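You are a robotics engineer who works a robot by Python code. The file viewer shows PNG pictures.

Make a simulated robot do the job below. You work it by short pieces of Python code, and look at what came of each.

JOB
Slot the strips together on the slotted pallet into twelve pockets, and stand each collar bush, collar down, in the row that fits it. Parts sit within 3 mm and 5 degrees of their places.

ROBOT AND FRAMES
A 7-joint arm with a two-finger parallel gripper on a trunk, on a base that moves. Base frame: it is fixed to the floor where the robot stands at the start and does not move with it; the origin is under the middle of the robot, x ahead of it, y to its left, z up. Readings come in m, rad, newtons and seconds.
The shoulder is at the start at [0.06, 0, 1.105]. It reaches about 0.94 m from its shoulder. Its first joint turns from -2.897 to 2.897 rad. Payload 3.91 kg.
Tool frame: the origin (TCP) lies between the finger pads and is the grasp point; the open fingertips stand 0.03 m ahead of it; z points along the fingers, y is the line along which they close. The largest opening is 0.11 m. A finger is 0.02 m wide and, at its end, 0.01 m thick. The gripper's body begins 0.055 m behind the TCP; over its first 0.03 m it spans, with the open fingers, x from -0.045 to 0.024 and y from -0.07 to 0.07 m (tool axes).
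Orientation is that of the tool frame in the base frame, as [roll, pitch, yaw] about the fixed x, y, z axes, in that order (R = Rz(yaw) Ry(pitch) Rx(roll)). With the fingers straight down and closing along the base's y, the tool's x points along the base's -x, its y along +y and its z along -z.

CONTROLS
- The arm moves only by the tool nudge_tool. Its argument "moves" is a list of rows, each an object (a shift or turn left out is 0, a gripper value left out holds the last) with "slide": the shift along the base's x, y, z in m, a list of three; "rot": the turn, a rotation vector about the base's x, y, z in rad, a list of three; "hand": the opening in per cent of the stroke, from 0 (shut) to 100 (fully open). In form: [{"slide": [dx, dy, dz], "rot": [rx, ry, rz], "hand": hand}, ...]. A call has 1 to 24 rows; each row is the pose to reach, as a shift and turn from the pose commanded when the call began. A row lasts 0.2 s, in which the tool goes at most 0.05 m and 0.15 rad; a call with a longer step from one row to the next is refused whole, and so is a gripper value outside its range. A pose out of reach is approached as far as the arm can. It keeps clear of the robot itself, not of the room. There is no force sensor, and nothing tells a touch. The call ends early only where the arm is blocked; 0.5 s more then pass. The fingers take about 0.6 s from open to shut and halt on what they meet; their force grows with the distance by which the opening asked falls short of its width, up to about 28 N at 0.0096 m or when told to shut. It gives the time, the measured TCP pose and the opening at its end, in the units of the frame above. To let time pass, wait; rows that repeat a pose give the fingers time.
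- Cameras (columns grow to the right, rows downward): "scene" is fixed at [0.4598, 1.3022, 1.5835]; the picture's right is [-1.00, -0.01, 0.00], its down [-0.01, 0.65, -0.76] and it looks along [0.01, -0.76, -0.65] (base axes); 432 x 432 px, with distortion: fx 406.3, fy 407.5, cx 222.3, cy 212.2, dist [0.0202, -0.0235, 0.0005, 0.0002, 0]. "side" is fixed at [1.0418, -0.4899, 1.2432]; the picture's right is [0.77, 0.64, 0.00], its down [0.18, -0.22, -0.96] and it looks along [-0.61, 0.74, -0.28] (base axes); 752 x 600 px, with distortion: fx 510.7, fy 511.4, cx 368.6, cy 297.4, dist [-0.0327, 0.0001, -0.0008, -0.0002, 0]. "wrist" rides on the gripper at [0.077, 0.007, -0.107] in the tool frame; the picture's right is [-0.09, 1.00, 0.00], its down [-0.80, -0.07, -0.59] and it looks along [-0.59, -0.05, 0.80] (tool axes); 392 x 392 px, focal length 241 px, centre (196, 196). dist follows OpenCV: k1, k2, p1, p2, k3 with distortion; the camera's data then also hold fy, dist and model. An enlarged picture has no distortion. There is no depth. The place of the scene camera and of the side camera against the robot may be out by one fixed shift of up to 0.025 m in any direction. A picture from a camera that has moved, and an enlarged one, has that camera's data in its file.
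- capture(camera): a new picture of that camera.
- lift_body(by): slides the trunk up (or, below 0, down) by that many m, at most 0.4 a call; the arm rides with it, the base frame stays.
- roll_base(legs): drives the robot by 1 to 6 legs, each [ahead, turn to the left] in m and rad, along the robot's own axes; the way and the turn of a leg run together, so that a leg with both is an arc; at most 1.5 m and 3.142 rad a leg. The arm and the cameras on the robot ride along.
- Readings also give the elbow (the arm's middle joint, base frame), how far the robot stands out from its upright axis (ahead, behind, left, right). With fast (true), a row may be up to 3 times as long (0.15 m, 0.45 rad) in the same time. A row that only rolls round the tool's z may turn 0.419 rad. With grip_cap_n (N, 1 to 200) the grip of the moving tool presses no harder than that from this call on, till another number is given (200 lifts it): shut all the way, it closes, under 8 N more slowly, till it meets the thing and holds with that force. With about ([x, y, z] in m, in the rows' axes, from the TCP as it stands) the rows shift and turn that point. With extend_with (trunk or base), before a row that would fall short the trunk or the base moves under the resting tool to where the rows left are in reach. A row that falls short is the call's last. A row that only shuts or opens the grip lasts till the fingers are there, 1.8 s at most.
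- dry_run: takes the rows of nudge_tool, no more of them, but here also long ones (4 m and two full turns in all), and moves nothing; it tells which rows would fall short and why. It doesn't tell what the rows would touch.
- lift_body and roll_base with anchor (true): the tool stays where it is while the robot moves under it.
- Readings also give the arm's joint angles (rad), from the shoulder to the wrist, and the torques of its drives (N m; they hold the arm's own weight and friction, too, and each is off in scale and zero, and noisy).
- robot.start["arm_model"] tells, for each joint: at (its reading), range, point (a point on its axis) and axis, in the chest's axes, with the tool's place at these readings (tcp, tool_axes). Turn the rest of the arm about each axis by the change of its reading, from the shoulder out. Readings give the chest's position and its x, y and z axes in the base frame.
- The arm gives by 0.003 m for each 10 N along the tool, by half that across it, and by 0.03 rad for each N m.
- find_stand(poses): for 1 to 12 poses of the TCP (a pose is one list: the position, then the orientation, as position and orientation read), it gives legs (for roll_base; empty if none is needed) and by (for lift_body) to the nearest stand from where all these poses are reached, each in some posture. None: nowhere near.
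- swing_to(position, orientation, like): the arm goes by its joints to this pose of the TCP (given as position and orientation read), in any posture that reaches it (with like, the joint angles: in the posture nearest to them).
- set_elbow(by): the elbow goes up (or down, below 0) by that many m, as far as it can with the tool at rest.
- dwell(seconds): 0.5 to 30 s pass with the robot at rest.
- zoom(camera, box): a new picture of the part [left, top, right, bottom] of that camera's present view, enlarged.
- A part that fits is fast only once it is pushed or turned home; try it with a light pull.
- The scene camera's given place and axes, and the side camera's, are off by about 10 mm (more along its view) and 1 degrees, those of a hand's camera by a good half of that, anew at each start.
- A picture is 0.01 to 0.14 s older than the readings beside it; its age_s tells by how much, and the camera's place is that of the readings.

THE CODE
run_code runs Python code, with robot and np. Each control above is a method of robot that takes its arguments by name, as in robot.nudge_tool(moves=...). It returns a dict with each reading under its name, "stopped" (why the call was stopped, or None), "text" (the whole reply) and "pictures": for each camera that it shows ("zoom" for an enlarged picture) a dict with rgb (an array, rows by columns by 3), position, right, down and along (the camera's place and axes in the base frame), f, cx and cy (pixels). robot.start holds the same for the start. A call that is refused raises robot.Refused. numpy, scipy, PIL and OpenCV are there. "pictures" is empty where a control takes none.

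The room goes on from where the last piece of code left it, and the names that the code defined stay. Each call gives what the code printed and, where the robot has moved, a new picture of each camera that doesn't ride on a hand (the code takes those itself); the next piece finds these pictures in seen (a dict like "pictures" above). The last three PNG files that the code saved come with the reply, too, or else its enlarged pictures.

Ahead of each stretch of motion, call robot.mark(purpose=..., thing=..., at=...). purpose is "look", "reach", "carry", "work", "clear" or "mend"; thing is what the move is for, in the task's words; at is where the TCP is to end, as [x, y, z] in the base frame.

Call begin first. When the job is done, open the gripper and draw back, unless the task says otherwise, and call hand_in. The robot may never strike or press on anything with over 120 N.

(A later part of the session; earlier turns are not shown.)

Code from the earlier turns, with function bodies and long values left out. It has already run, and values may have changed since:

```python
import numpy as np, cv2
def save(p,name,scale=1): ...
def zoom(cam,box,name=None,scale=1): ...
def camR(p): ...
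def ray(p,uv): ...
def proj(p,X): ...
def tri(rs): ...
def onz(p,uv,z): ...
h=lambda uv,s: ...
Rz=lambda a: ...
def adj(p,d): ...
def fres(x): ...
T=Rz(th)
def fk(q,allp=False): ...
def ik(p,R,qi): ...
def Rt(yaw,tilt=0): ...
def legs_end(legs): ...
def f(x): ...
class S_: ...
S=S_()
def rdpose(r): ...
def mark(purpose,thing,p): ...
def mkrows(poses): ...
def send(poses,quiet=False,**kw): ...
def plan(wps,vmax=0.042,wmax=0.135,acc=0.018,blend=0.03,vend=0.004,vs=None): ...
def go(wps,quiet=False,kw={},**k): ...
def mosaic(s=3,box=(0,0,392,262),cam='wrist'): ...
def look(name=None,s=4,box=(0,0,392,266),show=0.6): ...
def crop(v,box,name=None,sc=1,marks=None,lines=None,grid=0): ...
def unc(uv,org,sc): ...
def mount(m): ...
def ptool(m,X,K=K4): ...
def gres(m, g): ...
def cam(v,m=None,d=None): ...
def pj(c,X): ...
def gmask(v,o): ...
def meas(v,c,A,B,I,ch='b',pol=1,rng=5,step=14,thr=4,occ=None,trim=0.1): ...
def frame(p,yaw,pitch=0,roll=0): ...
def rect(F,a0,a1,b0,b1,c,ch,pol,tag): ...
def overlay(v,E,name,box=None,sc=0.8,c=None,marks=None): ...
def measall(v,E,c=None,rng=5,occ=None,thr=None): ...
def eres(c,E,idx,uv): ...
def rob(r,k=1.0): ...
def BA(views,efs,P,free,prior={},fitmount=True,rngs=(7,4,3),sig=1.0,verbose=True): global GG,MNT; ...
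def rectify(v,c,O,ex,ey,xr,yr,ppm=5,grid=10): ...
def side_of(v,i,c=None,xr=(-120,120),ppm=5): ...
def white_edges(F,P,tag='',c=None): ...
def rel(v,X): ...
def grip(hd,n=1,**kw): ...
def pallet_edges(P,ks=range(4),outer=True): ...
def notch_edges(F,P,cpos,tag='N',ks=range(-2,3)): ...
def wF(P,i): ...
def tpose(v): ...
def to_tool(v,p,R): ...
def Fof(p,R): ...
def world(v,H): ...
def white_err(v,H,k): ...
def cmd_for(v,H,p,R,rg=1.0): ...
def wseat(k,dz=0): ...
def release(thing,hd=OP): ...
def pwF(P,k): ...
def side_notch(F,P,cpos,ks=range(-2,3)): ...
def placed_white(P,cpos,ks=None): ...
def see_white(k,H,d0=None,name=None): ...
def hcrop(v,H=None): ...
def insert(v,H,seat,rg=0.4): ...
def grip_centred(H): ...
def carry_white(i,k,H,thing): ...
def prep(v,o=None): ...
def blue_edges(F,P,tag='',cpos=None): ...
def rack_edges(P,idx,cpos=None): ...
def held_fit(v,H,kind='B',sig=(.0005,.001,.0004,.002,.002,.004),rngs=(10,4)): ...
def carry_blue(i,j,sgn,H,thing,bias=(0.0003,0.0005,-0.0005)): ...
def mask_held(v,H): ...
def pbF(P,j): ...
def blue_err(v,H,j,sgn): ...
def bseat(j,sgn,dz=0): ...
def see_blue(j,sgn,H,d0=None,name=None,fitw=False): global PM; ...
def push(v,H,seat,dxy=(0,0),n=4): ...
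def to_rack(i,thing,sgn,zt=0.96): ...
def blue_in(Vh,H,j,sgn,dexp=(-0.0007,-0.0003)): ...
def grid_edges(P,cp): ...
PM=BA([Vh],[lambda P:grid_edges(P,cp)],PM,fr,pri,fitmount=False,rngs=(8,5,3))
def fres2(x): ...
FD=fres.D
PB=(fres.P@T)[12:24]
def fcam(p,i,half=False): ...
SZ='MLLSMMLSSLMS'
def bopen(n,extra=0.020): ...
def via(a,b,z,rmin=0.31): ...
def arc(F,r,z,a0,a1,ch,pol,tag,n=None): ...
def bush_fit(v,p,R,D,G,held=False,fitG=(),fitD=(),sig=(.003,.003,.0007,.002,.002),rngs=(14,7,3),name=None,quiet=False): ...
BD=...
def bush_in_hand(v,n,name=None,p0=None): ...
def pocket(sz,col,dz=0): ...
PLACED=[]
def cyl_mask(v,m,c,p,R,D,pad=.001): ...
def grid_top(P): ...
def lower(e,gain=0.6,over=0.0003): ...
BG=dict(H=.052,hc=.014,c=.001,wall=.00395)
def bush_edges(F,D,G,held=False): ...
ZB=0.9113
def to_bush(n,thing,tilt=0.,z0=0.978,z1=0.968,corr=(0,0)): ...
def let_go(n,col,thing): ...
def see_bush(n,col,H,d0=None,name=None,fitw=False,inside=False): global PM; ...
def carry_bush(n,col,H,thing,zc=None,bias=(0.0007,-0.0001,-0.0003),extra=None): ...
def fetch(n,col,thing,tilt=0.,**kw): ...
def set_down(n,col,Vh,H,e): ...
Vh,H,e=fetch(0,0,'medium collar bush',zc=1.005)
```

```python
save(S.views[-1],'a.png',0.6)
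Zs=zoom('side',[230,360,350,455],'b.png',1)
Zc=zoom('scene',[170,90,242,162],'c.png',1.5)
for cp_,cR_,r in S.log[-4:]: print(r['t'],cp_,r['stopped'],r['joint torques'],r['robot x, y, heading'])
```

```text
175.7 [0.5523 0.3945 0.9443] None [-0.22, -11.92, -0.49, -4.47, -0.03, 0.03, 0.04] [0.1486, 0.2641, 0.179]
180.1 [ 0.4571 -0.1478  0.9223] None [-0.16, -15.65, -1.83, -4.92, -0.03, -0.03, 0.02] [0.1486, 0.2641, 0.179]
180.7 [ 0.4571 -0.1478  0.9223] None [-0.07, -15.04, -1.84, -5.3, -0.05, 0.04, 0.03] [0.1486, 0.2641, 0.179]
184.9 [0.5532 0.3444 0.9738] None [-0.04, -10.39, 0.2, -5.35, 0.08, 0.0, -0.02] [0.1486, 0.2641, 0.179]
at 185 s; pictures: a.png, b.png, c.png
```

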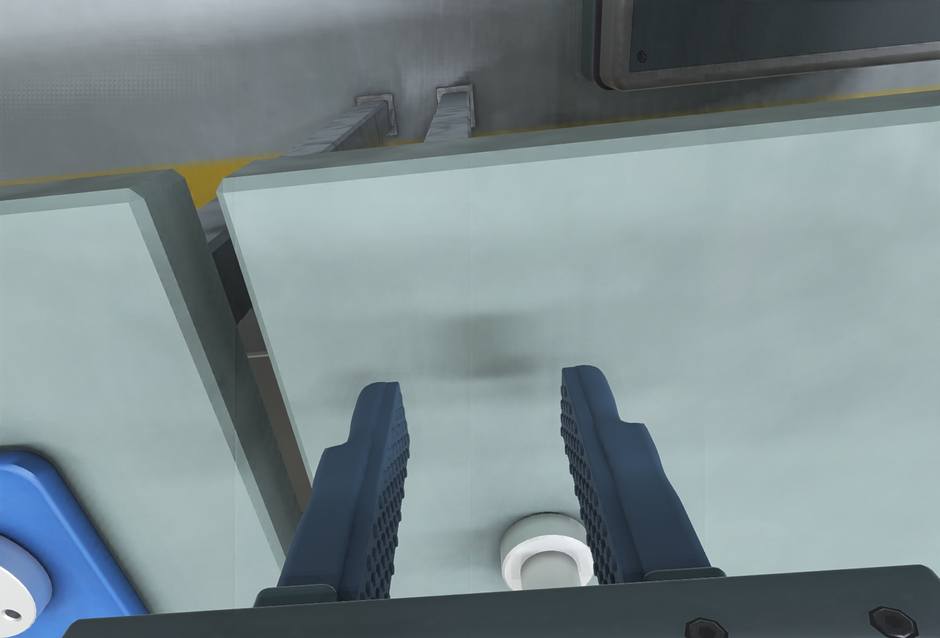

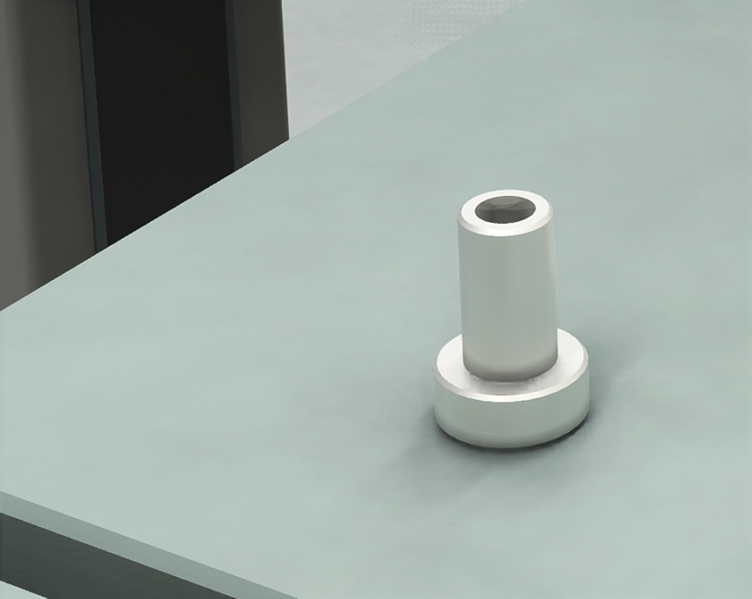

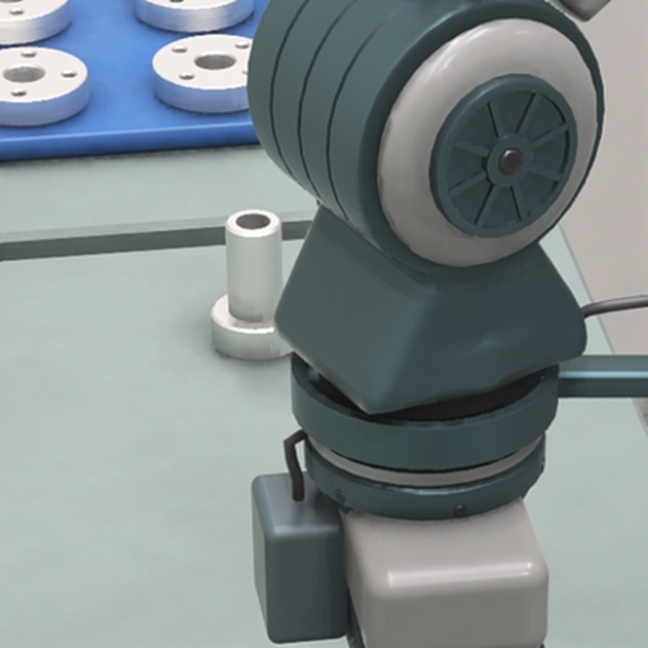

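```python
X,res=tri([ray(fcam(Zs,1),(505.5,209)),ray(fcam(Zc,0),h((253,220),1.5))]);print(X,res,X-PB[0])
PB[0]=X+[0.0005,0.0012,0]
def check_bushes(ns,name='c.png'):
    ims=[];ok=True
    for n in ns:
        X=np.r_[PB[n][:2],0.912];q=proj(adj(robot.start['pictures']['side'],FD[1]),T@(X-[0,0,.02]))[0]
        p=zoom('side',[float(q[0]-37.6),float(q[1]-30),float(q[0]+37.6),float(q[1]+30)]);c=fcam(p,1)
        F=Fof(X,np.eye(3));E=arc(F,BD[SZ[n]]['rs']-.004,0,-180,180,'r',-1,'bore')
        im=overlay(p,E,None,(176,0,576,599),0.55,c=c);ims.append(im)
    save(np.hstack(ims),name)
check_bushes([0,3,7,8,11])
```

```text
[ 0.5422 -0.1297  0.9119] [np.float64(9.027510115176364e-06), np.float64(9.027510115097837e-06)] [ 0.0851  0.0181 -0.    ]
at 185 s; pictures: c.png
```

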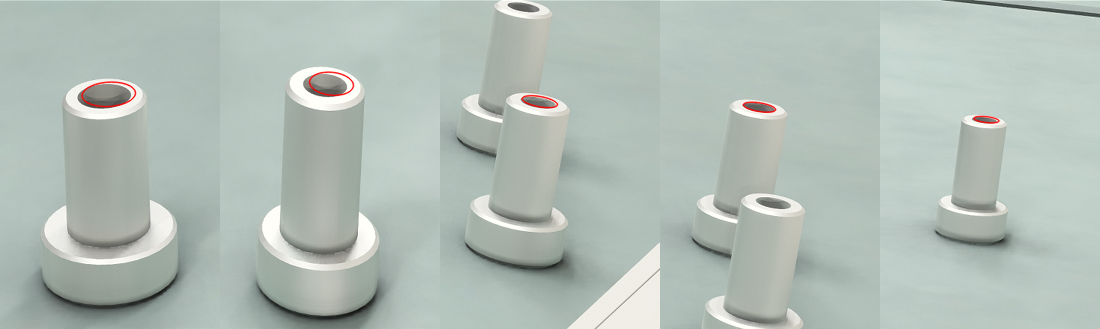

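```python
def bush_in_hand(v,n,name=None):
    p,R,D,G=bush_fit(v,np.r_[PB[n][:2],ZB],np.eye(3),BD[SZ[n]],BG,sig=(.004,.004,.0007,.001,.001),rngs=(24,12,6,3),name=name)
    E=bush_edges(Fof(p,R),D,G);i,u=measall(v,E,cam(v),3,thr=3);r=eres(cam(v),E,i,u)
    H=to_tool(v,p,R);print('bush',n,SZ[n],'at',p,'H',np.round(H[0]*1e3,2),'good',(abs(r)<1).sum())
    if (abs(r)<1).sum()<25: save(v,'b.png',0.6);raise RuntimeError('bush not seen between the fingers')
    return p,H
def carry_bush(n,col,H,thing,zc=None,bias=(0.0007,0.0002,-0.0002),extra=None):
    sh=S.R@np.array([0,H[0][1] if abs(H[0][1])>0.0007 else 0,0])
    send([(S.p+sh,S.R,0)]*(2 if np.any(sh) else 1),quiet=True);print('opening',S.r['opening'])
    assert abs(S.r['opening']-2*BD[SZ[n]]['rs'])<0.003,'not held'
    g=S.p.copy();H=(np.array([H[0][0],0.,H[0][2]]),H[1])
    hov=pocket(SZ[n],col,0.030)-S.R@H[0]+bias;zc=zc or hov[2]+0.02
    mark('carry',thing,hov-[0,0,0.030])
    W=[([g[0],g[1],zc],S.R,0)];vs=[0.022]
    t,q=via(g,hov,zc,0.30)
    if extra is not None: q=np.r_[extra,zc];t=.5
    if t is not None: W.append((q,S.R,0));vs.append(None)
    W+=[([hov[0],hov[1],zc],S.R,0),(hov,S.R,0)];vs+=[None,0.016]
    go(W,vs=vs,blend=0.016,acc=0.016,vmax=0.045)
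    return H
tgt=np.r_[PB[0][:2],ZB+0.011];hd=bopen(0)
mark('mend','medium collar bush',tgt)
go([([0.566,0.20,0.975],S.R,hd*0.6),([tgt[0],tgt[1],0.968],S.R,hd),(tgt,S.R,hd)],vs=[None,None,0.02],blend=0.018)
Vg=look();prep(Vg);Vg['d']=np.zeros(6)
pb,H=bush_in_hand(Vg,0,'b.png')
assert abs(H[0][1])<0.004 and abs(H[0][0])<0.004
H=carry_bush(0,0,H,'medium collar bush',zc=1.005)
Vh,H,e=see_bush(0,0,H)
```

```text
t 188.5 n 16 cmd [ 0.5427 -0.1285  0.9223] err mm [-0.6 -0.9 -0.4] mrad [-0.4 -2.   3. ] open 0.0419 q [ 0.74  0.59 -0.19  2.    0.2   0.57 -1.08] trunk [-0.55, 0.06]  
bush dx [ 0.61  0.02  0.24 -0.02  0.57] {'bore': (30, 0.2, 0.2), 'foot': (7, -0.2, 0.2), 'rim': (8, -0.1, 0.1), 'side': (4, -0.2, 0.2), 'top': (8, 1.3, 1.3)}
bush 0 M at [ 0.5433 -0.1285  0.9115] H [-0.61  0.02 10.76] good 52
opening 0.0207
t 193.1 n 18 cmd [0.5526 0.3447 0.9737] err mm [-1.  -2.  -0.7] mrad [-0.4 -2.   3. ] open 0.0207 q [-0.22  0.21  0.16  2.44 -0.08  0.5   0.43] trunk [-0.55, 0.06]  

n 389 med 0.4 d [-0.99 -0.92  0.17 -1.35 -5.37  6.38]
bush dx [ 0.35 -0.   -0.22 -0.53  4.71] {'bore': (30, 0.1, 0.1), 'bot': (8, -0.0, 0.0), 'foot': (10, -0.1, 0.1), 'top': (8, 1.1, 1.1)}
foot err mm [ 0.12 -0.83 29.75] lean mrad [-0.1  1.9]
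at 193 s; pictures: scene, side, b.png, a.png
```

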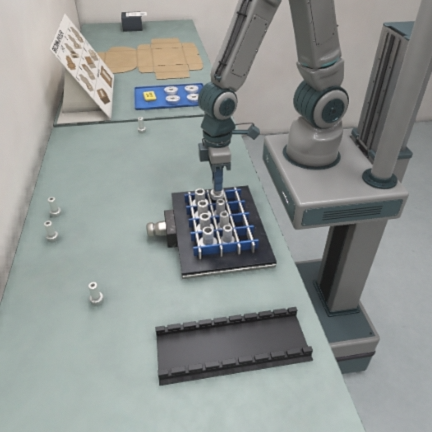

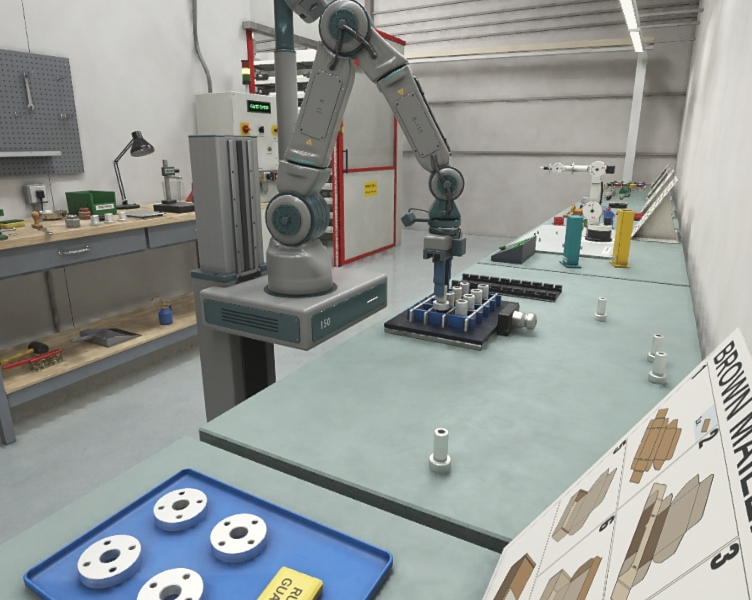

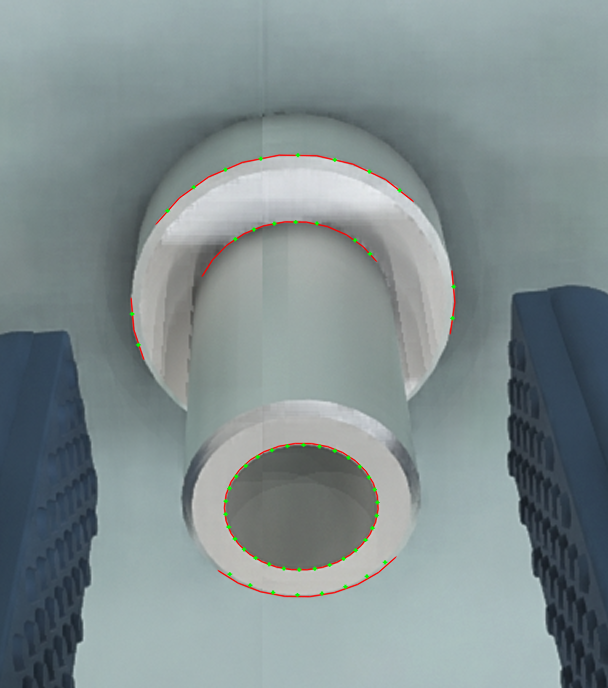

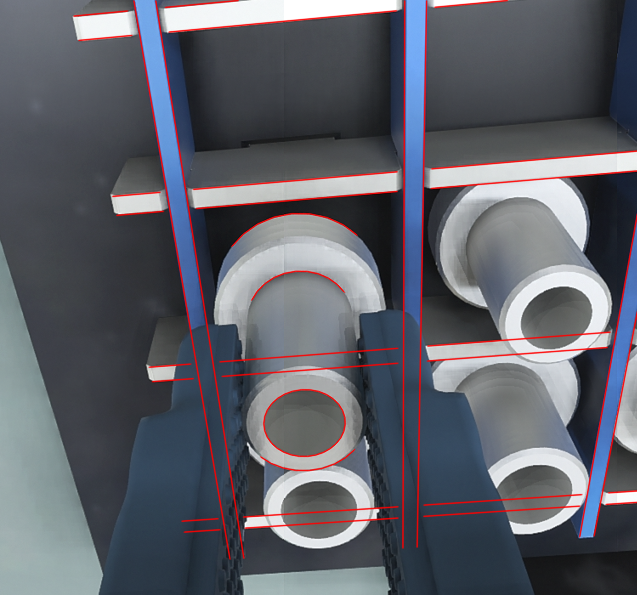

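```python
Vi,H,e=set_down(0,0,Vh,H,e)
let_go(0,0,'medium collar bush')
Vh,H,e=fetch(8,3,'small collar bush',tilt=0.175,zc=1.015)
```

```text
t 194.8 n 6 cmd [0.5525 0.3452 0.9434] err mm [-0.  -0.6  0.1] mrad [-0.4 -2.   3. ] open 0.0207 q [-0.24  0.3   0.14  2.45 -0.11  0.4   0.47] trunk [-0.55, 0.06]  

n 337 med 0.34 d [-0.52 -0.37  0.71 -0.44 -5.67  5.29]
bush dx [ 0.13  0.   -0.17 -0.59  1.9 ] {'bore': (30, 0.1, 0.1), 'bot': (2, 0.2, 1.1), 'foot': (10, -0.0, 0.1), 'top': (8, 0.3, 0.4)}
foot err mm [ 0.57  0.2  -0.13] lean mrad [1.5 1.6]
t 199.0 n 16 cmd [0.9728 0.3817 0.9223] err mm [-0.6 -1.9  0.2] mrad [-0.6 -1.   2.9] open 0.038 q [-0.19  1.14  0.08  0.85 -0.13  0.99  0.27] trunk [-0.55, 0.06]  
bush dx [ 0.08 -0.18 -0.04 -0.22  0.25] {'bore': (30, 0.3, 0.3), 'foot': (10, -0.1, 0.1), 'rim': (8, -0.1, 0.1), 'side': (4, -0.2, 0.2), 'top': (8, -0.0, 0.2)}
bush 8 S at [0.9765 0.3815 0.9113] H [-1.75 -0.18 11.52] good 60
opening 0.0169
t 203.9 n 20 cmd [0.5116 0.4947 0.9739] err mm [ 0.   0.  -0.9] mrad [-0.6 -1.   2.9] open 0.0169 q [-0.84  0.26  0.05  2.36 -0.36  0.43  1.2 ] trunk [-0.55, 0.06]  

n 303 med 0.26 d [-0.79  0.4   0.16  2.84 -0.75  4.83]
bush dx [ 0.18  0.04  0.09 -4.63  4.19] {'bore': (30, 0.2, 0.2), 'bot': (8, 0.0, 0.1), 'foot': (10, -0.1, 0.1), 'top': (7, -0.4, 0.4)}
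foot err mm [-0.09  0.59 30.05] lean mrad [3.7 2. ]
at 204 s; pictures: scene, side, b.png, a.png
```

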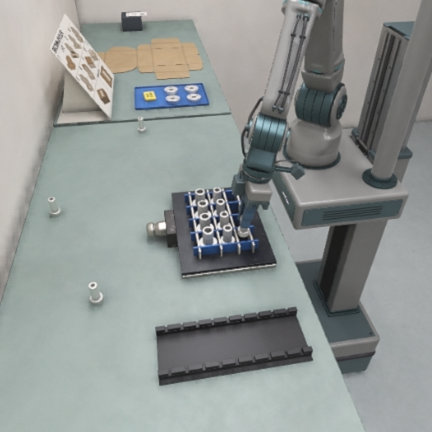

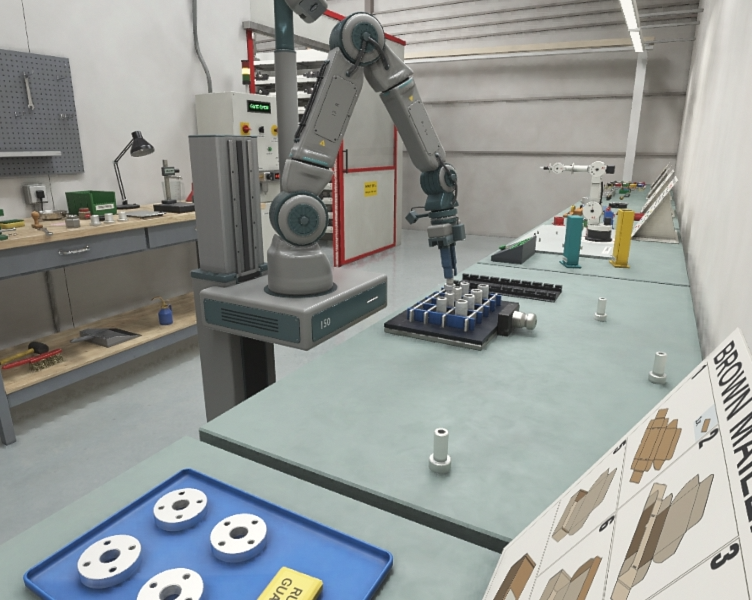

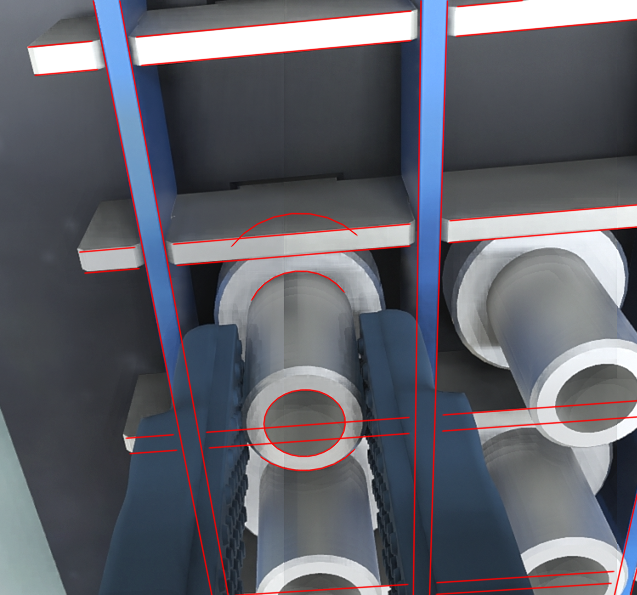

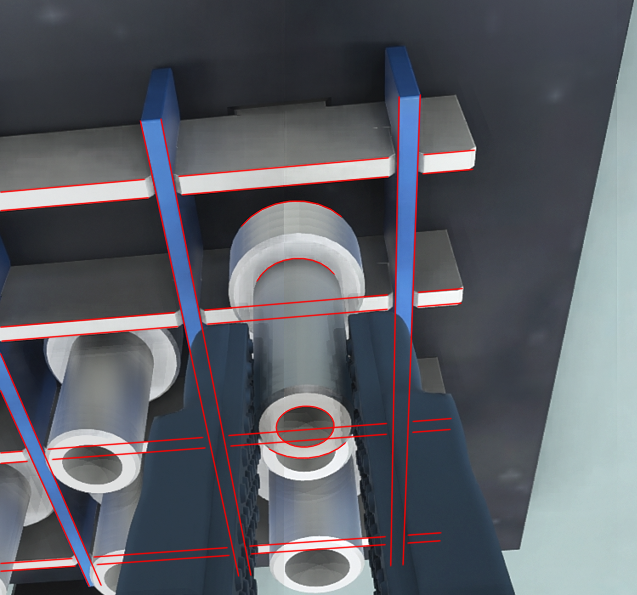

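```python
Vi,H,e=set_down(8,3,Vh,H,e)
let_go(8,3,'small collar bush')
Vh,H,e=fetch(7,2,'small collar bush',tilt=0.15,zc=1.015)
```

```text
t 205.3 n 6 cmd [0.5116 0.4944 0.9434] err mm [ 1.2 -0.9  1.4] mrad [-0.6 -1.   2.9] open 0.0169 q [-0.87  0.34  0.    2.38 -0.42  0.34  1.26] trunk [-0.55, 0.06]  

n 206 med 0.3 d [-0.74 -0.89  0.65  1.19  0.65  3.98]
bush dx [ 0.11 -0.   -0.09 -0.14  0.31] {'bore': (30, 0.2, 0.2), 'foot': (4, -0.0, 0.0), 'top': (8, -0.3, 0.3)}
foot err mm [ 0.02 -1.14 -0.1 ] lean mrad [5.4 3.8]
t 210.1 n 18 cmd [0.9786 0.2857 0.9223] err mm [-0.8  0.1 -0.3] mrad [-3.5 -3.   3.5] open 0.0378 q [-0.02  1.12  0.16  0.88 -0.18  0.99  0.16] trunk [-0.55, 0.06]  
bush dx [-0.48 -1.26  0.08  0.38  0.33] {'bore': (30, 0.3, 0.3), 'foot': (10, -0.0, 0.1), 'rim': (8, -0.1, 0.1), 'side': (4, 0.0, 0.3), 'top': (8, 0.1, 0.1)}
bush 7 S at [0.9813 0.2844 0.9114] H [-1.   -1.26 11.19] good 60
opening 0.0169
t 215.2 n 20 cmd [0.5126 0.4447 0.9738] err mm [0.4 0.5 0.5] mrad [-3.6  4.   3.5] open 0.0171 q [-0.58  0.21  0.19  2.45 -0.37  0.4   1.1 ] trunk [-0.55, 0.06]  

n 397 med 0.32 d [-0.75  0.25  0.45  1.99  0.06  7.84]
bush dx [ 0.72 -0.01 -0.09  0.71  4.32] {'bore': (30, 0.3, 0.3), 'bot': (8, 0.0, 0.1), 'foot': (10, -0.1, 0.1), 'top': (8, -0.1, 0.2)}
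foot err mm [ 0.42  0.64 30.16] lean mrad [ 4.7 -3.1]
at 215 s; pictures: scene, side, b.png, a.png
```

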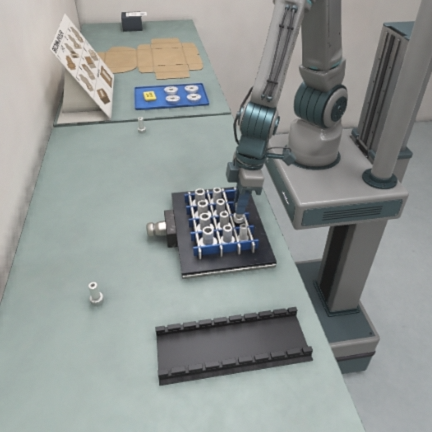

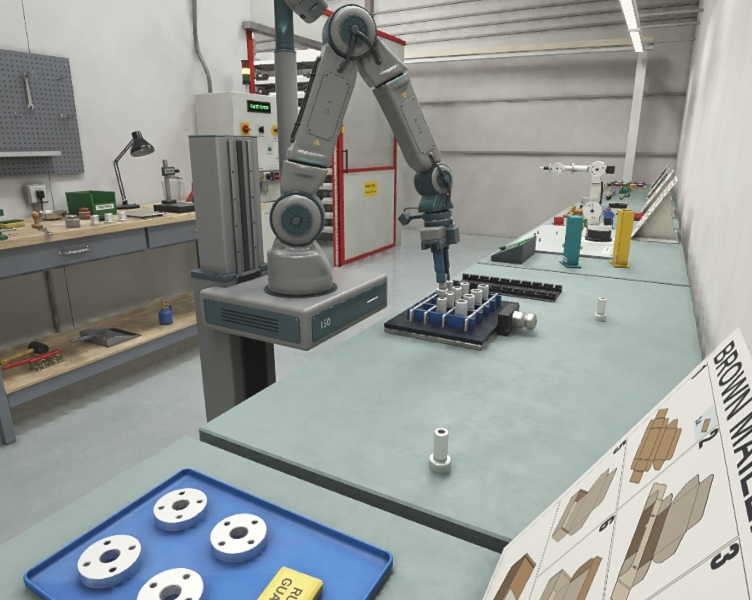

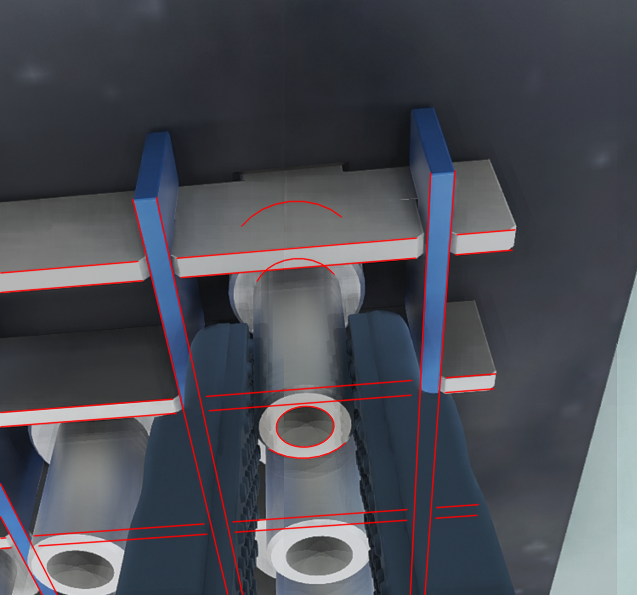

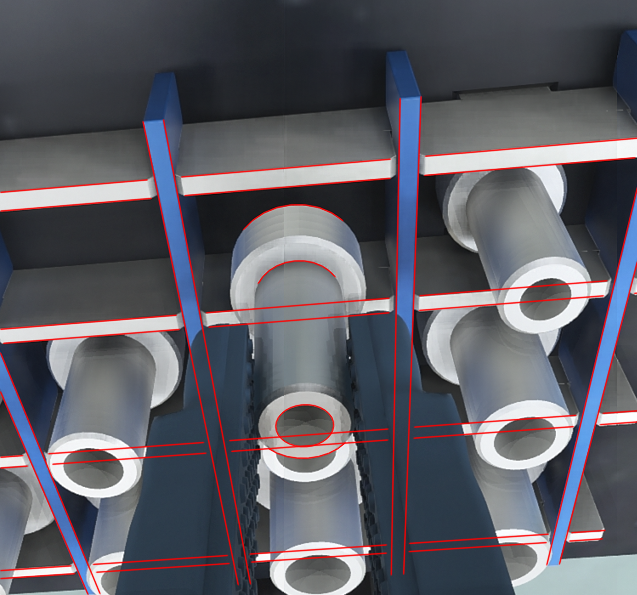

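```python
Vi,H,e=set_down(7,2,Vh,H,e)
let_go(7,2,'small collar bush')
Vh,H,e=fetch(11,1,'small collar bush',zc=1.015)
```

```text
t 216.6 n 6 cmd [0.5124 0.4443 0.9432] err mm [-0.5 -1.2  0.7] mrad [-3.6  2.   3.5] open 0.0171 q [-0.65  0.29  0.12  2.48 -0.48  0.3   1.21] trunk [-0.55, 0.06]  

n 312 med 0.34 d [-1.32 -0.89  1.19  1.19 -1.87  7.58]
bush dx [ 0.2  -0.01 -0.18 -0.43  1.48] {'bore': (30, 0.2, 0.2), 'foot': (5, -0.1, 0.1), 'top': (8, -0.2, 0.2)}
foot err mm [-0.14 -0.93  0.07] lean mrad [ 4.3 -1.9]
t 220.7 n 15 cmd [0.8571 0.5972 0.9223] err mm [-1.  -0.7 -0.1] mrad [0.6 1.  3. ] open 0.0379 q [-0.45  1.17  0.26  0.8  -0.26  1.2   0.65] trunk [-0.55, 0.06]  
bush dx [ 0.08  0.34  0.   -0.45  0.35] {'bore': (30, 0.2, 0.2), 'foot': (10, -0.0, 0.1), 'rim': (8, -0.2, 0.2), 'side': (4, -0.1, 0.4), 'top': (8, 0.2, 0.2)}
bush 11 S at [0.8572 0.5975 0.9113] H [-0.08  0.34 11.  ] good 59
opening 0.0169
t 225.2 n 18 cmd [0.5151 0.3947 0.9739] err mm [-1.9 -1.1  0.3] mrad [0.6 1.  3. ] open 0.0169 q [-0.24  0.19  0.35  2.47 -0.14  0.49  0.7 ] trunk [-0.55, 0.06]  

n 327 med 0.35 d [-2.37 -0.49 -0.19  5.03 -4.12  6.66]
bush dx [ 0.03 -0.01 -0.3   0.82  3.53] {'bore': (30, 0.2, 0.2), 'bot': (8, -0.0, 0.1), 'foot': (10, -0.0, 0.0), 'top': (8, 1.5, 1.5)}
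foot err mm [-1.58  0.04 29.32] lean mrad [-0.2 -5.4]
at 225 s; pictures: scene, side, b.png, a.png
```

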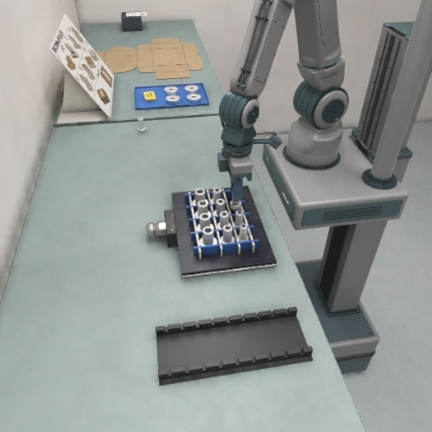

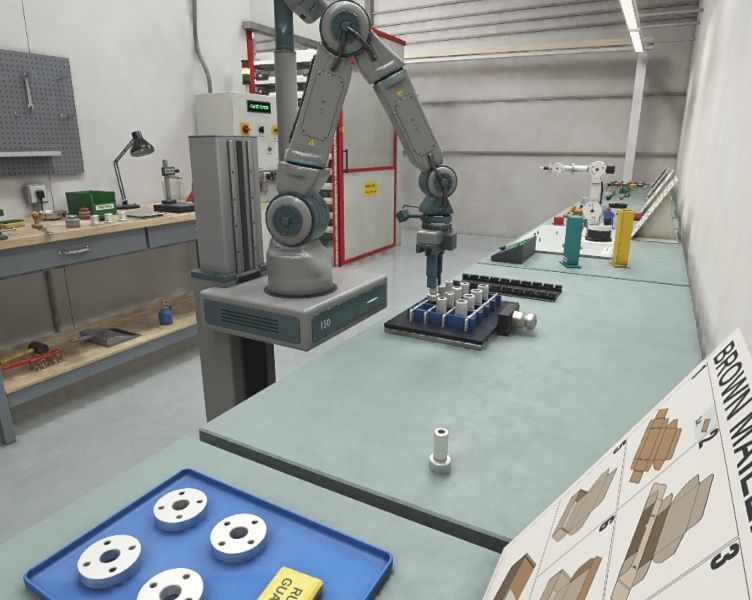

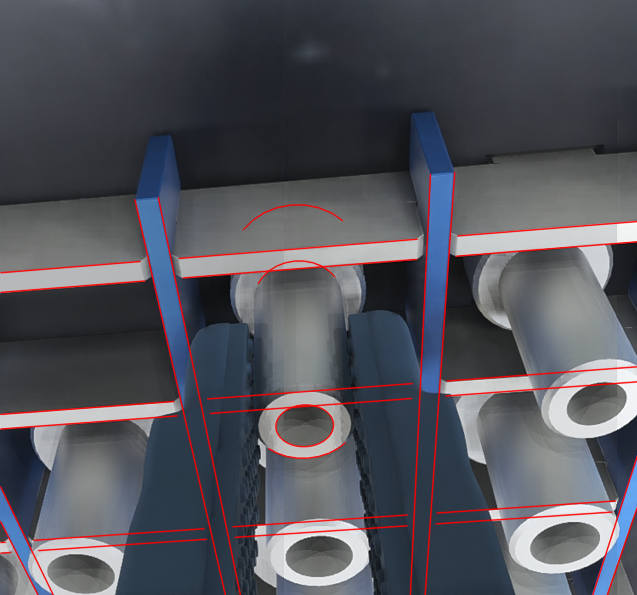

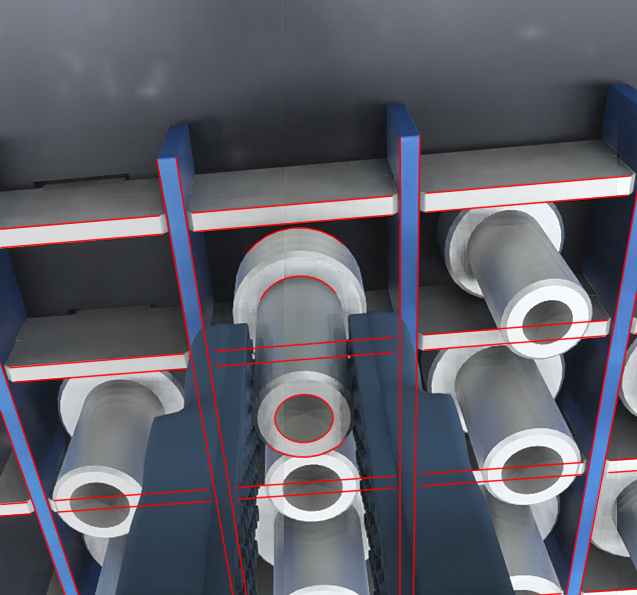

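```python
send([(S.p+[0.0008,0,-0.0015],S.R,0)]);Vh,H,e=see_bush(11,1,H,Vh['d'])
assert abs(e[0])<0.0009
Vi,H,e=set_down(11,1,Vh,H,e)
R=Rt(0,-0.1);q=pocket('S',0)
print(robot.dry_run(moves=mkrows([(np.r_[S.p[:2],.978],S.R,30),(np.array([0.56,0.30,.975]),S.R,30),(np.r_[PB[3][:2],.968],R,30),(np.r_[PB[3][:2],.922],R,30),(np.r_[PB[3][:2],1.015],R,30),(np.r_[q[:2],1.015],R,30),(q+[0,0,.011],R,30)]))['text'])
check_bushes([3])
```

```text
t 225.8 n 1 cmd [0.5159 0.3947 0.9724] err mm [-1.8 -1.2 -0.2] mrad [0.6 1.  3. ] open 0.0169 q [-0.24  0.2   0.34  2.47 -0.14  0.49  0.7 ] trunk [-0.55, 0.06]  

n 339 med 0.35 d [-1.48 -0.86  0.18  5.13 -4.86  7.01]
bush dx [ 0.19  0.   -0.27  0.14  1.82] {'bore': (30, 0.1, 0.1), 'bot': (8, -0.0, 0.0), 'foot': (10, -0.0, 0.0), 'top': (8, 1.7, 1.7)}
foot err mm [ 0.25 -0.31 27.91] lean mrad [ 0.9 -5.7]
t 227.5 n 6 cmd [0.5158 0.3948 0.944 ] err mm [-1.3 -1.1  0. ] mrad [0.6 1.  3. ] open 0.0169 q [-0.29  0.28  0.3   2.48 -0.21  0.39  0.77] trunk [-0.55, 0.06]  

n 240 med 0.25 d [-1.09 -0.94  0.38  5.22 -3.89  7.33]
bush dx [ 0.07 -0.01 -0.06  0.08  0.98] {'bore': (30, 0.1, 0.1), 'foot': (10, -0.0, 0.0), 'top': (8, -0.1, 0.2)}
foot err mm [ 0.46 -0.22 -0.36] lean mrad [ 2.8 -5.8]
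every row is in reach
at 227 s; pictures: scene, side, a.png, b.png, c.png
```

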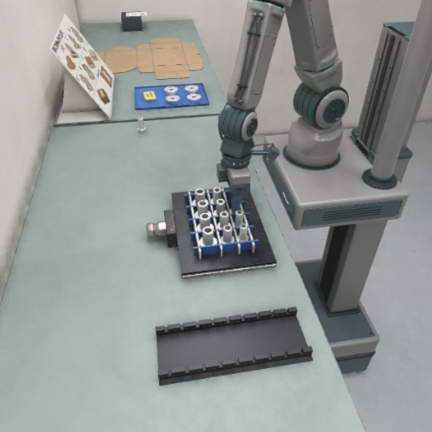

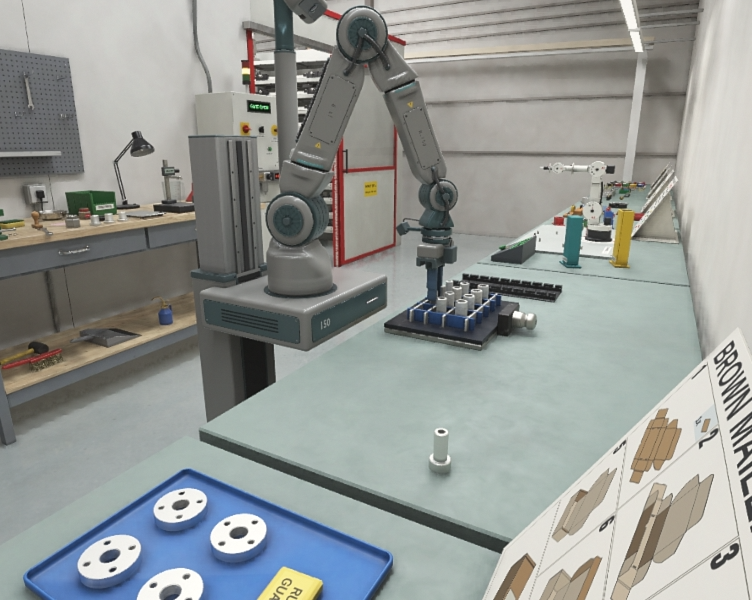

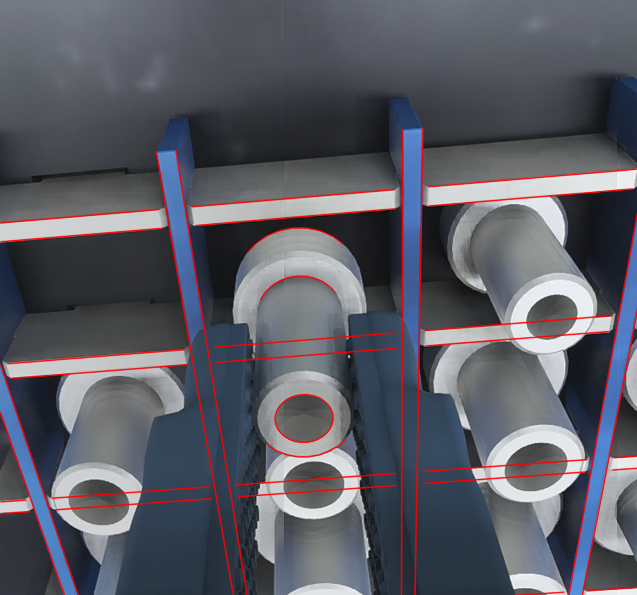

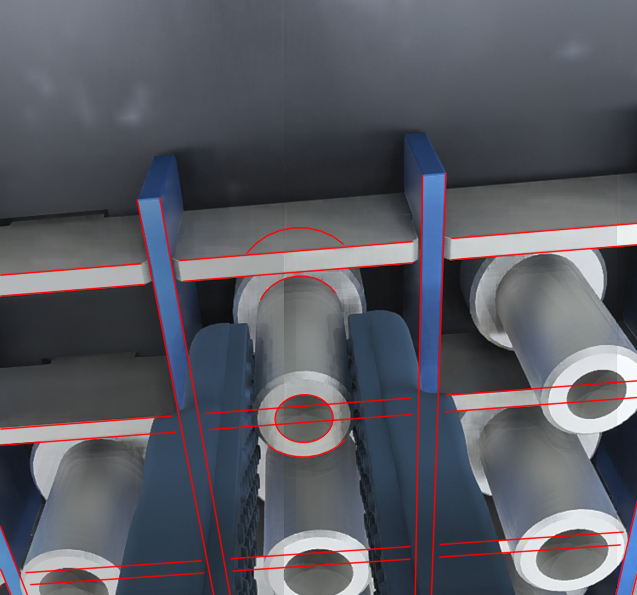

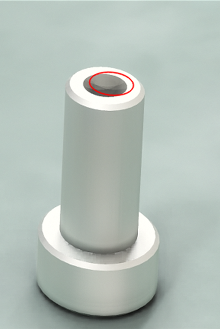

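```python
let_go(11,1,'small collar bush')
Vh,H,e=fetch(3,0,'small collar bush',tilt=-0.1,zc=1.012,bias=(0.0011,0.0005,-0.0002))
```

```text
t 232.2 n 19 cmd [ 0.7463 -0.1326  0.9223] err mm [-0.  -0.5 -0.4] mrad [-2.6 -0.   2.3] open 0.0374 q [ 0.67  0.92  0.09  1.31 -0.16  1.01 -0.53] trunk [-0.55, 0.06]  
bush dx [-0.12 -0.53  0.44  0.2   0.4 ] {'bore': (25, 0.2, 0.2), 'foot': (10, -0.1, 0.1), 'rim': (8, -0.2, 0.2), 'side': (4, -0.1, 0.1), 'top': (8, 0.0, 0.1)}
bush 3 S at [ 0.7441 -0.1331  0.9117] H [ 1.15 -0.53 10.73] good 55
opening 0.0169
t 237.4 n 20 cmd [0.5177 0.345  0.9735] err mm [-0.7 -2.   0.1] mrad [-2.6 -0.   2.3] open 0.0169 q [-0.01  0.2   0.41  2.48 -0.08  0.57  0.48] trunk [-0.55, 0.06]  

n 204 med 0.22 d [-1.89 -0.12  0.12  0.04 -5.8   5.37]
bush dx [ 0.09  0.01 -0.11 -1.34  2.59] {'bore': (30, 0.2, 0.2), 'bot': (8, -0.0, 0.0), 'foot': (10, 0.0, 0.0), 'top': (6, -0.2, 0.2)}
foot err mm [-0.48  0.32 29.79] lean mrad [-2.8  1.1]
at 237 s; pictures: scene, side, a.png
```

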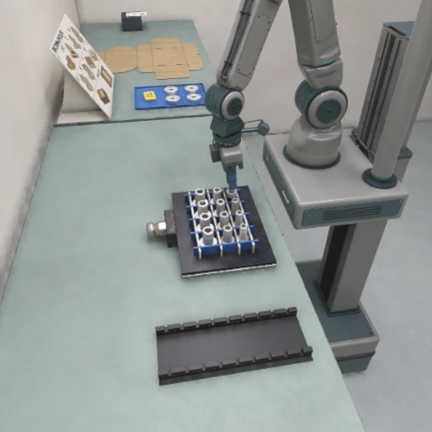

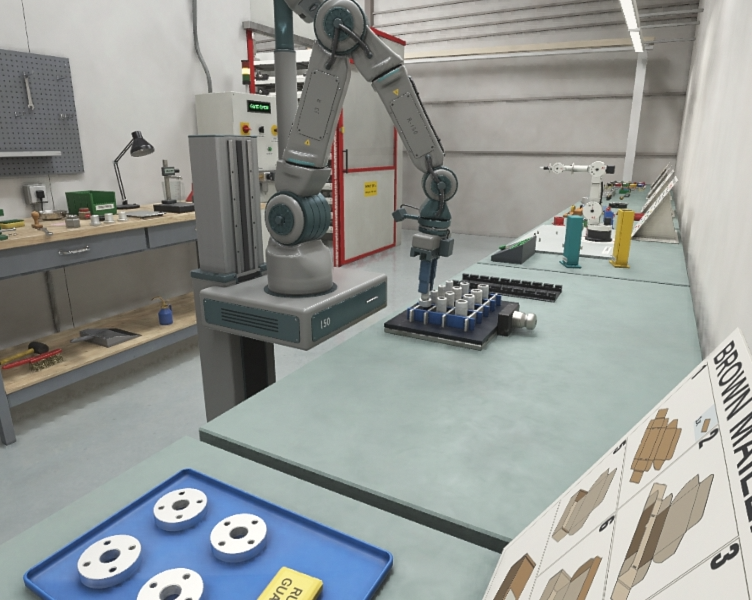

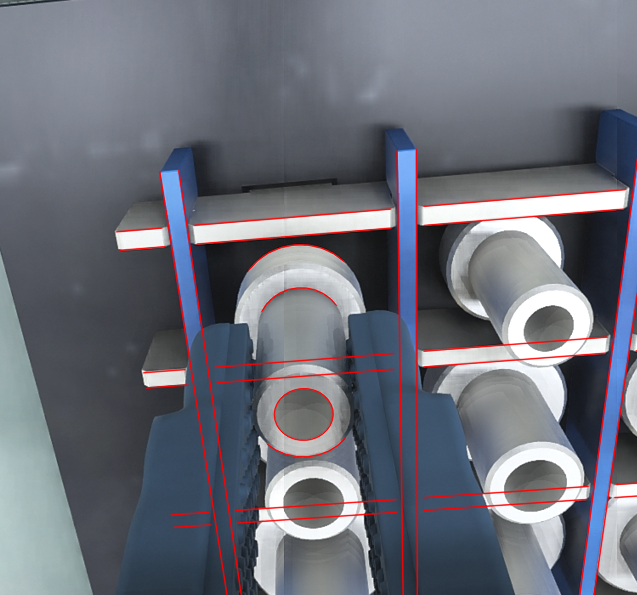

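```python
lower(e,gain=0.1,over=0.0005)
Vi,H,e=see_bush(3,0,H,Vh['d'],name='b.png')
assert e[2]<0.0014
PLACED.append((pocket('S',0),'S'))
fin=np.array([0.535,0.39,1.09])
mark('clear','small collar bush',fin)
grip(bopen(3,0.008),quiet=True)
go([(np.r_[S.p[:2],0.995],S.R,S.hand),(fin,Rt(0),100)],vs=[0.025,None],blend=0.02)
Vf=look();prep(Vf);save(Vf,'a.png',0.8)
Zs=zoom('side',[400,262,505,345],'c.png',1.3)
```

```text
t 238.9 n 6 cmd [0.5178 0.345  0.9432] err mm [ 0.7 -0.9  1.5] mrad [-2.6  2.   4.3] open 0.0169 q [-0.05  0.3   0.37  2.49 -0.15  0.47  0.54] trunk [-0.55, 0.06]  

n 160 med 0.08 d [-0.67 -0.46  0.53  2.43 -4.21  6.12]
bush dx [ 0.08 -0.01 -0.13  0.51  0.44] {'bore': (30, 0.2, 0.2), 'bot': (2, 0.5, 0.5), 'foot': (10, -0.1, 0.1), 'top': (6, -0.2, 0.2)}
foot err mm [ 0.74  0.12 -0.21] lean mrad [-0.8 -1.8]
t 241.4 n 7 cmd [0.535 0.39  1.09 ] err mm [ 0.2 -0.4  0.4] mrad [-2.6 -0.   4. ] open 0.1097 q [-0.04 -0.04  0.47  2.29  0.02  0.89  0.49] trunk [-0.55, 0.06]
at 241 s; pictures: scene, side, b.png, a.png, c.png
```

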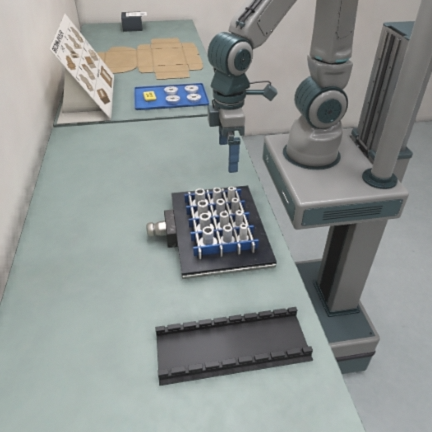

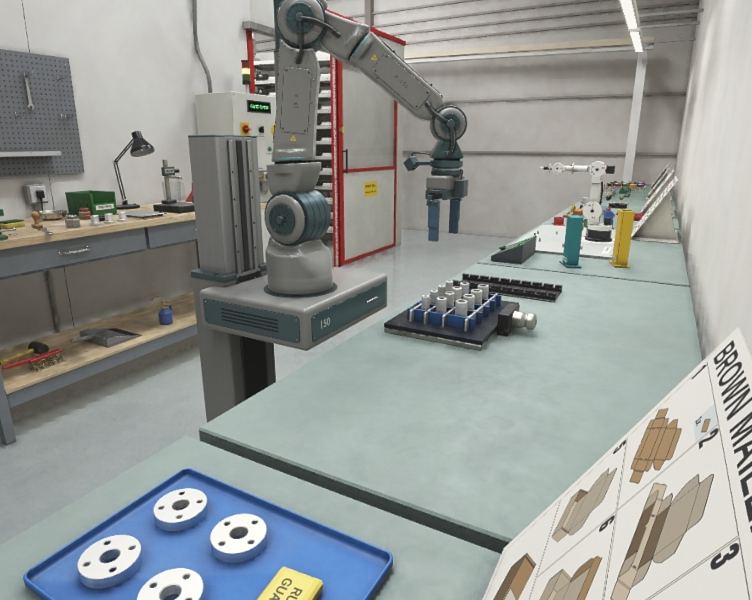

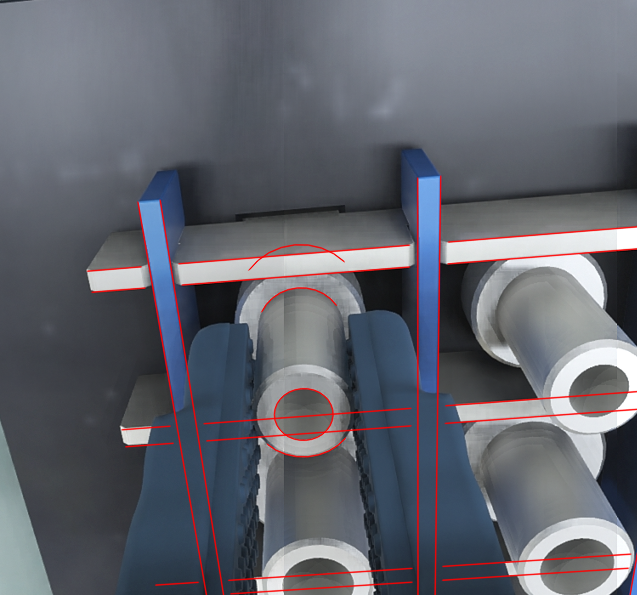

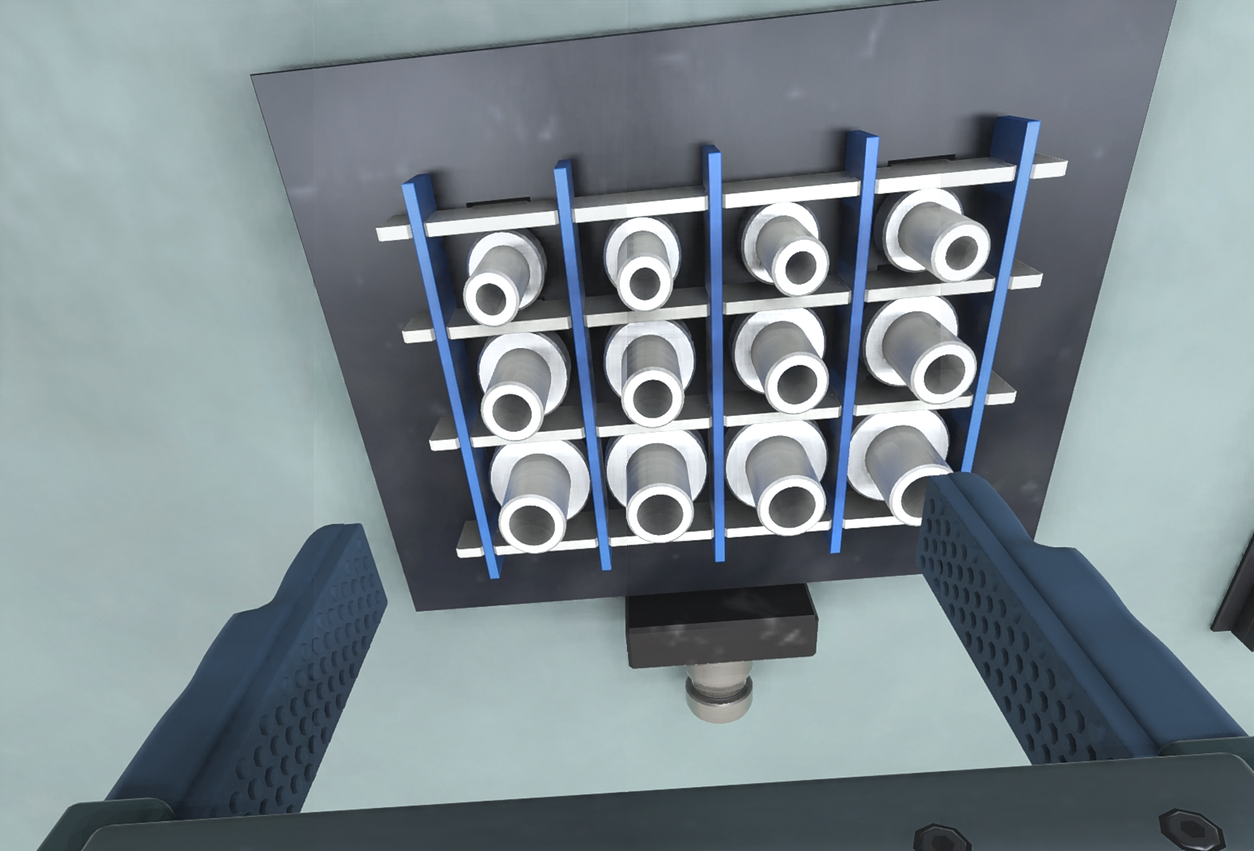

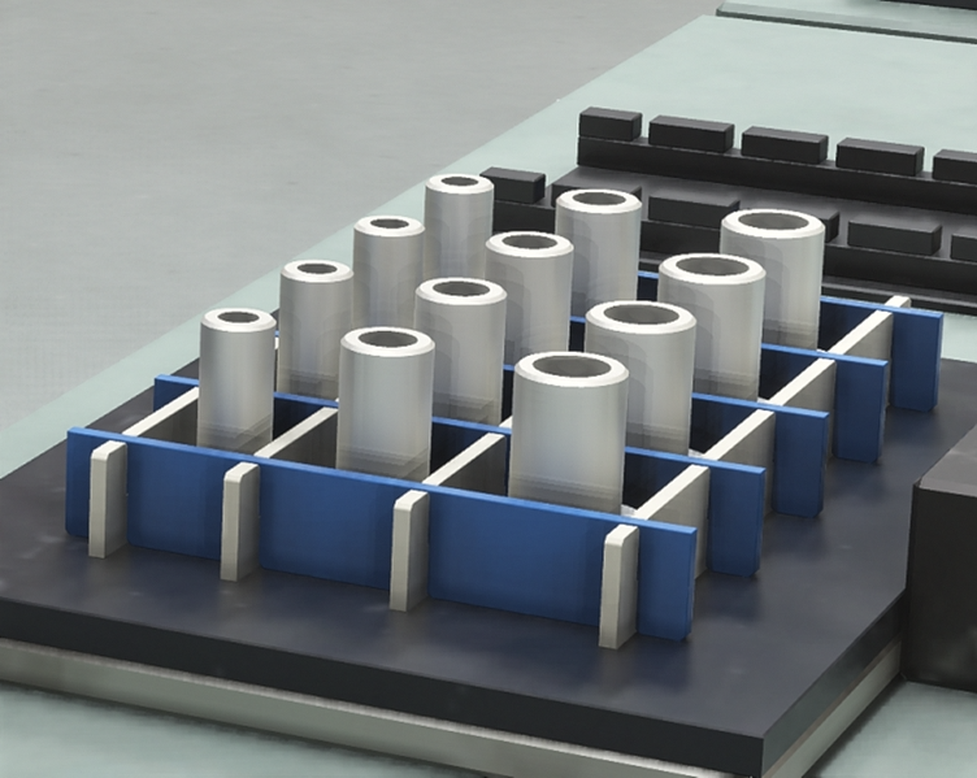

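```python
Vf['d']=np.array([-.001,-.0004,0,0,0,.004]);Vf['sig']=np.array([.0015]*3+[.003]*3);m0=Vf['mask'].copy();c=cam(Vf)
for q,s_ in PLACED:
    D=dict(BD[s_]);D['rc']=D['rs'];cyl_mask(Vf,Vf['mask'],c,q,np.eye(3),D,.002)
BA([Vf],[grid_top],PM,[],fitmount=False,rngs=(10,5,3));Vf['mask']=m0
side_uv={'S':[(238,317),(316,268),(389,224),(459,181)],'M':[(387,338),(461,287),(529,241),(598,198)],'L':[(571,365),(641,314),(712,265),(772,219)]}
cs=fcam(Zs,1)
for s_ in 'SML':
    for col in range(4):
        q=pocket(s_,col);p,R,_,_=bush_fit(Vf,q,np.eye(3),BD[s_],BG,sig=(.002,.002,.0005,.01,.01),rngs=(8,4,3),quiet=True)
        X,_=tri([ray(cam(Vf),pj(cam(Vf),p)[0]),ray(cs,h(side_uv[s_][col],1.3))])
        print(s_,col,'off mm',np.round((X-q)*1e3,1),'lean deg',round(np.degrees(np.linalg.norm(R[:2,2])),1))
Zc=zoom('scene',[160,175,285,285],'a.png',2)
```

```text
n 514 med 0.21 d [-0.92 -0.72  0.03  3.02 -3.3   7.21]
S 0 off mm [0.6 0.1 0.3] lean deg 0.2
S 1 off mm [ 0.1 -0.3  0.4] lean deg 0.1
S 2 off mm [-0.3 -1.   0.1] lean deg 0.2
S 3 off mm [-0.3 -1.3  0.3] lean deg 0.2
M 0 off mm [0.3 0.4 0.5] lean deg 0.3
M 1 off mm [-0.3 -0.1  0.7] lean deg 0.1
M 2 off mm [-0.9 -0.4  0.4] lean deg 0.1
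M 3 off mm [-0.1 -0.5  0.4] lean deg 0.1
L 0 off mm [-0.5  0.3  0.6] lean deg 0.2
L 1 off mm [-0.6 -0.2  0.4] lean deg 0.1
L 2 off mm [ 0.6 -0.   0.5] lean deg 0.2
L 3 off mm [ 0.3 -0.2  0.7] lean deg 0.3
at 241 s; pictures: a.png
```

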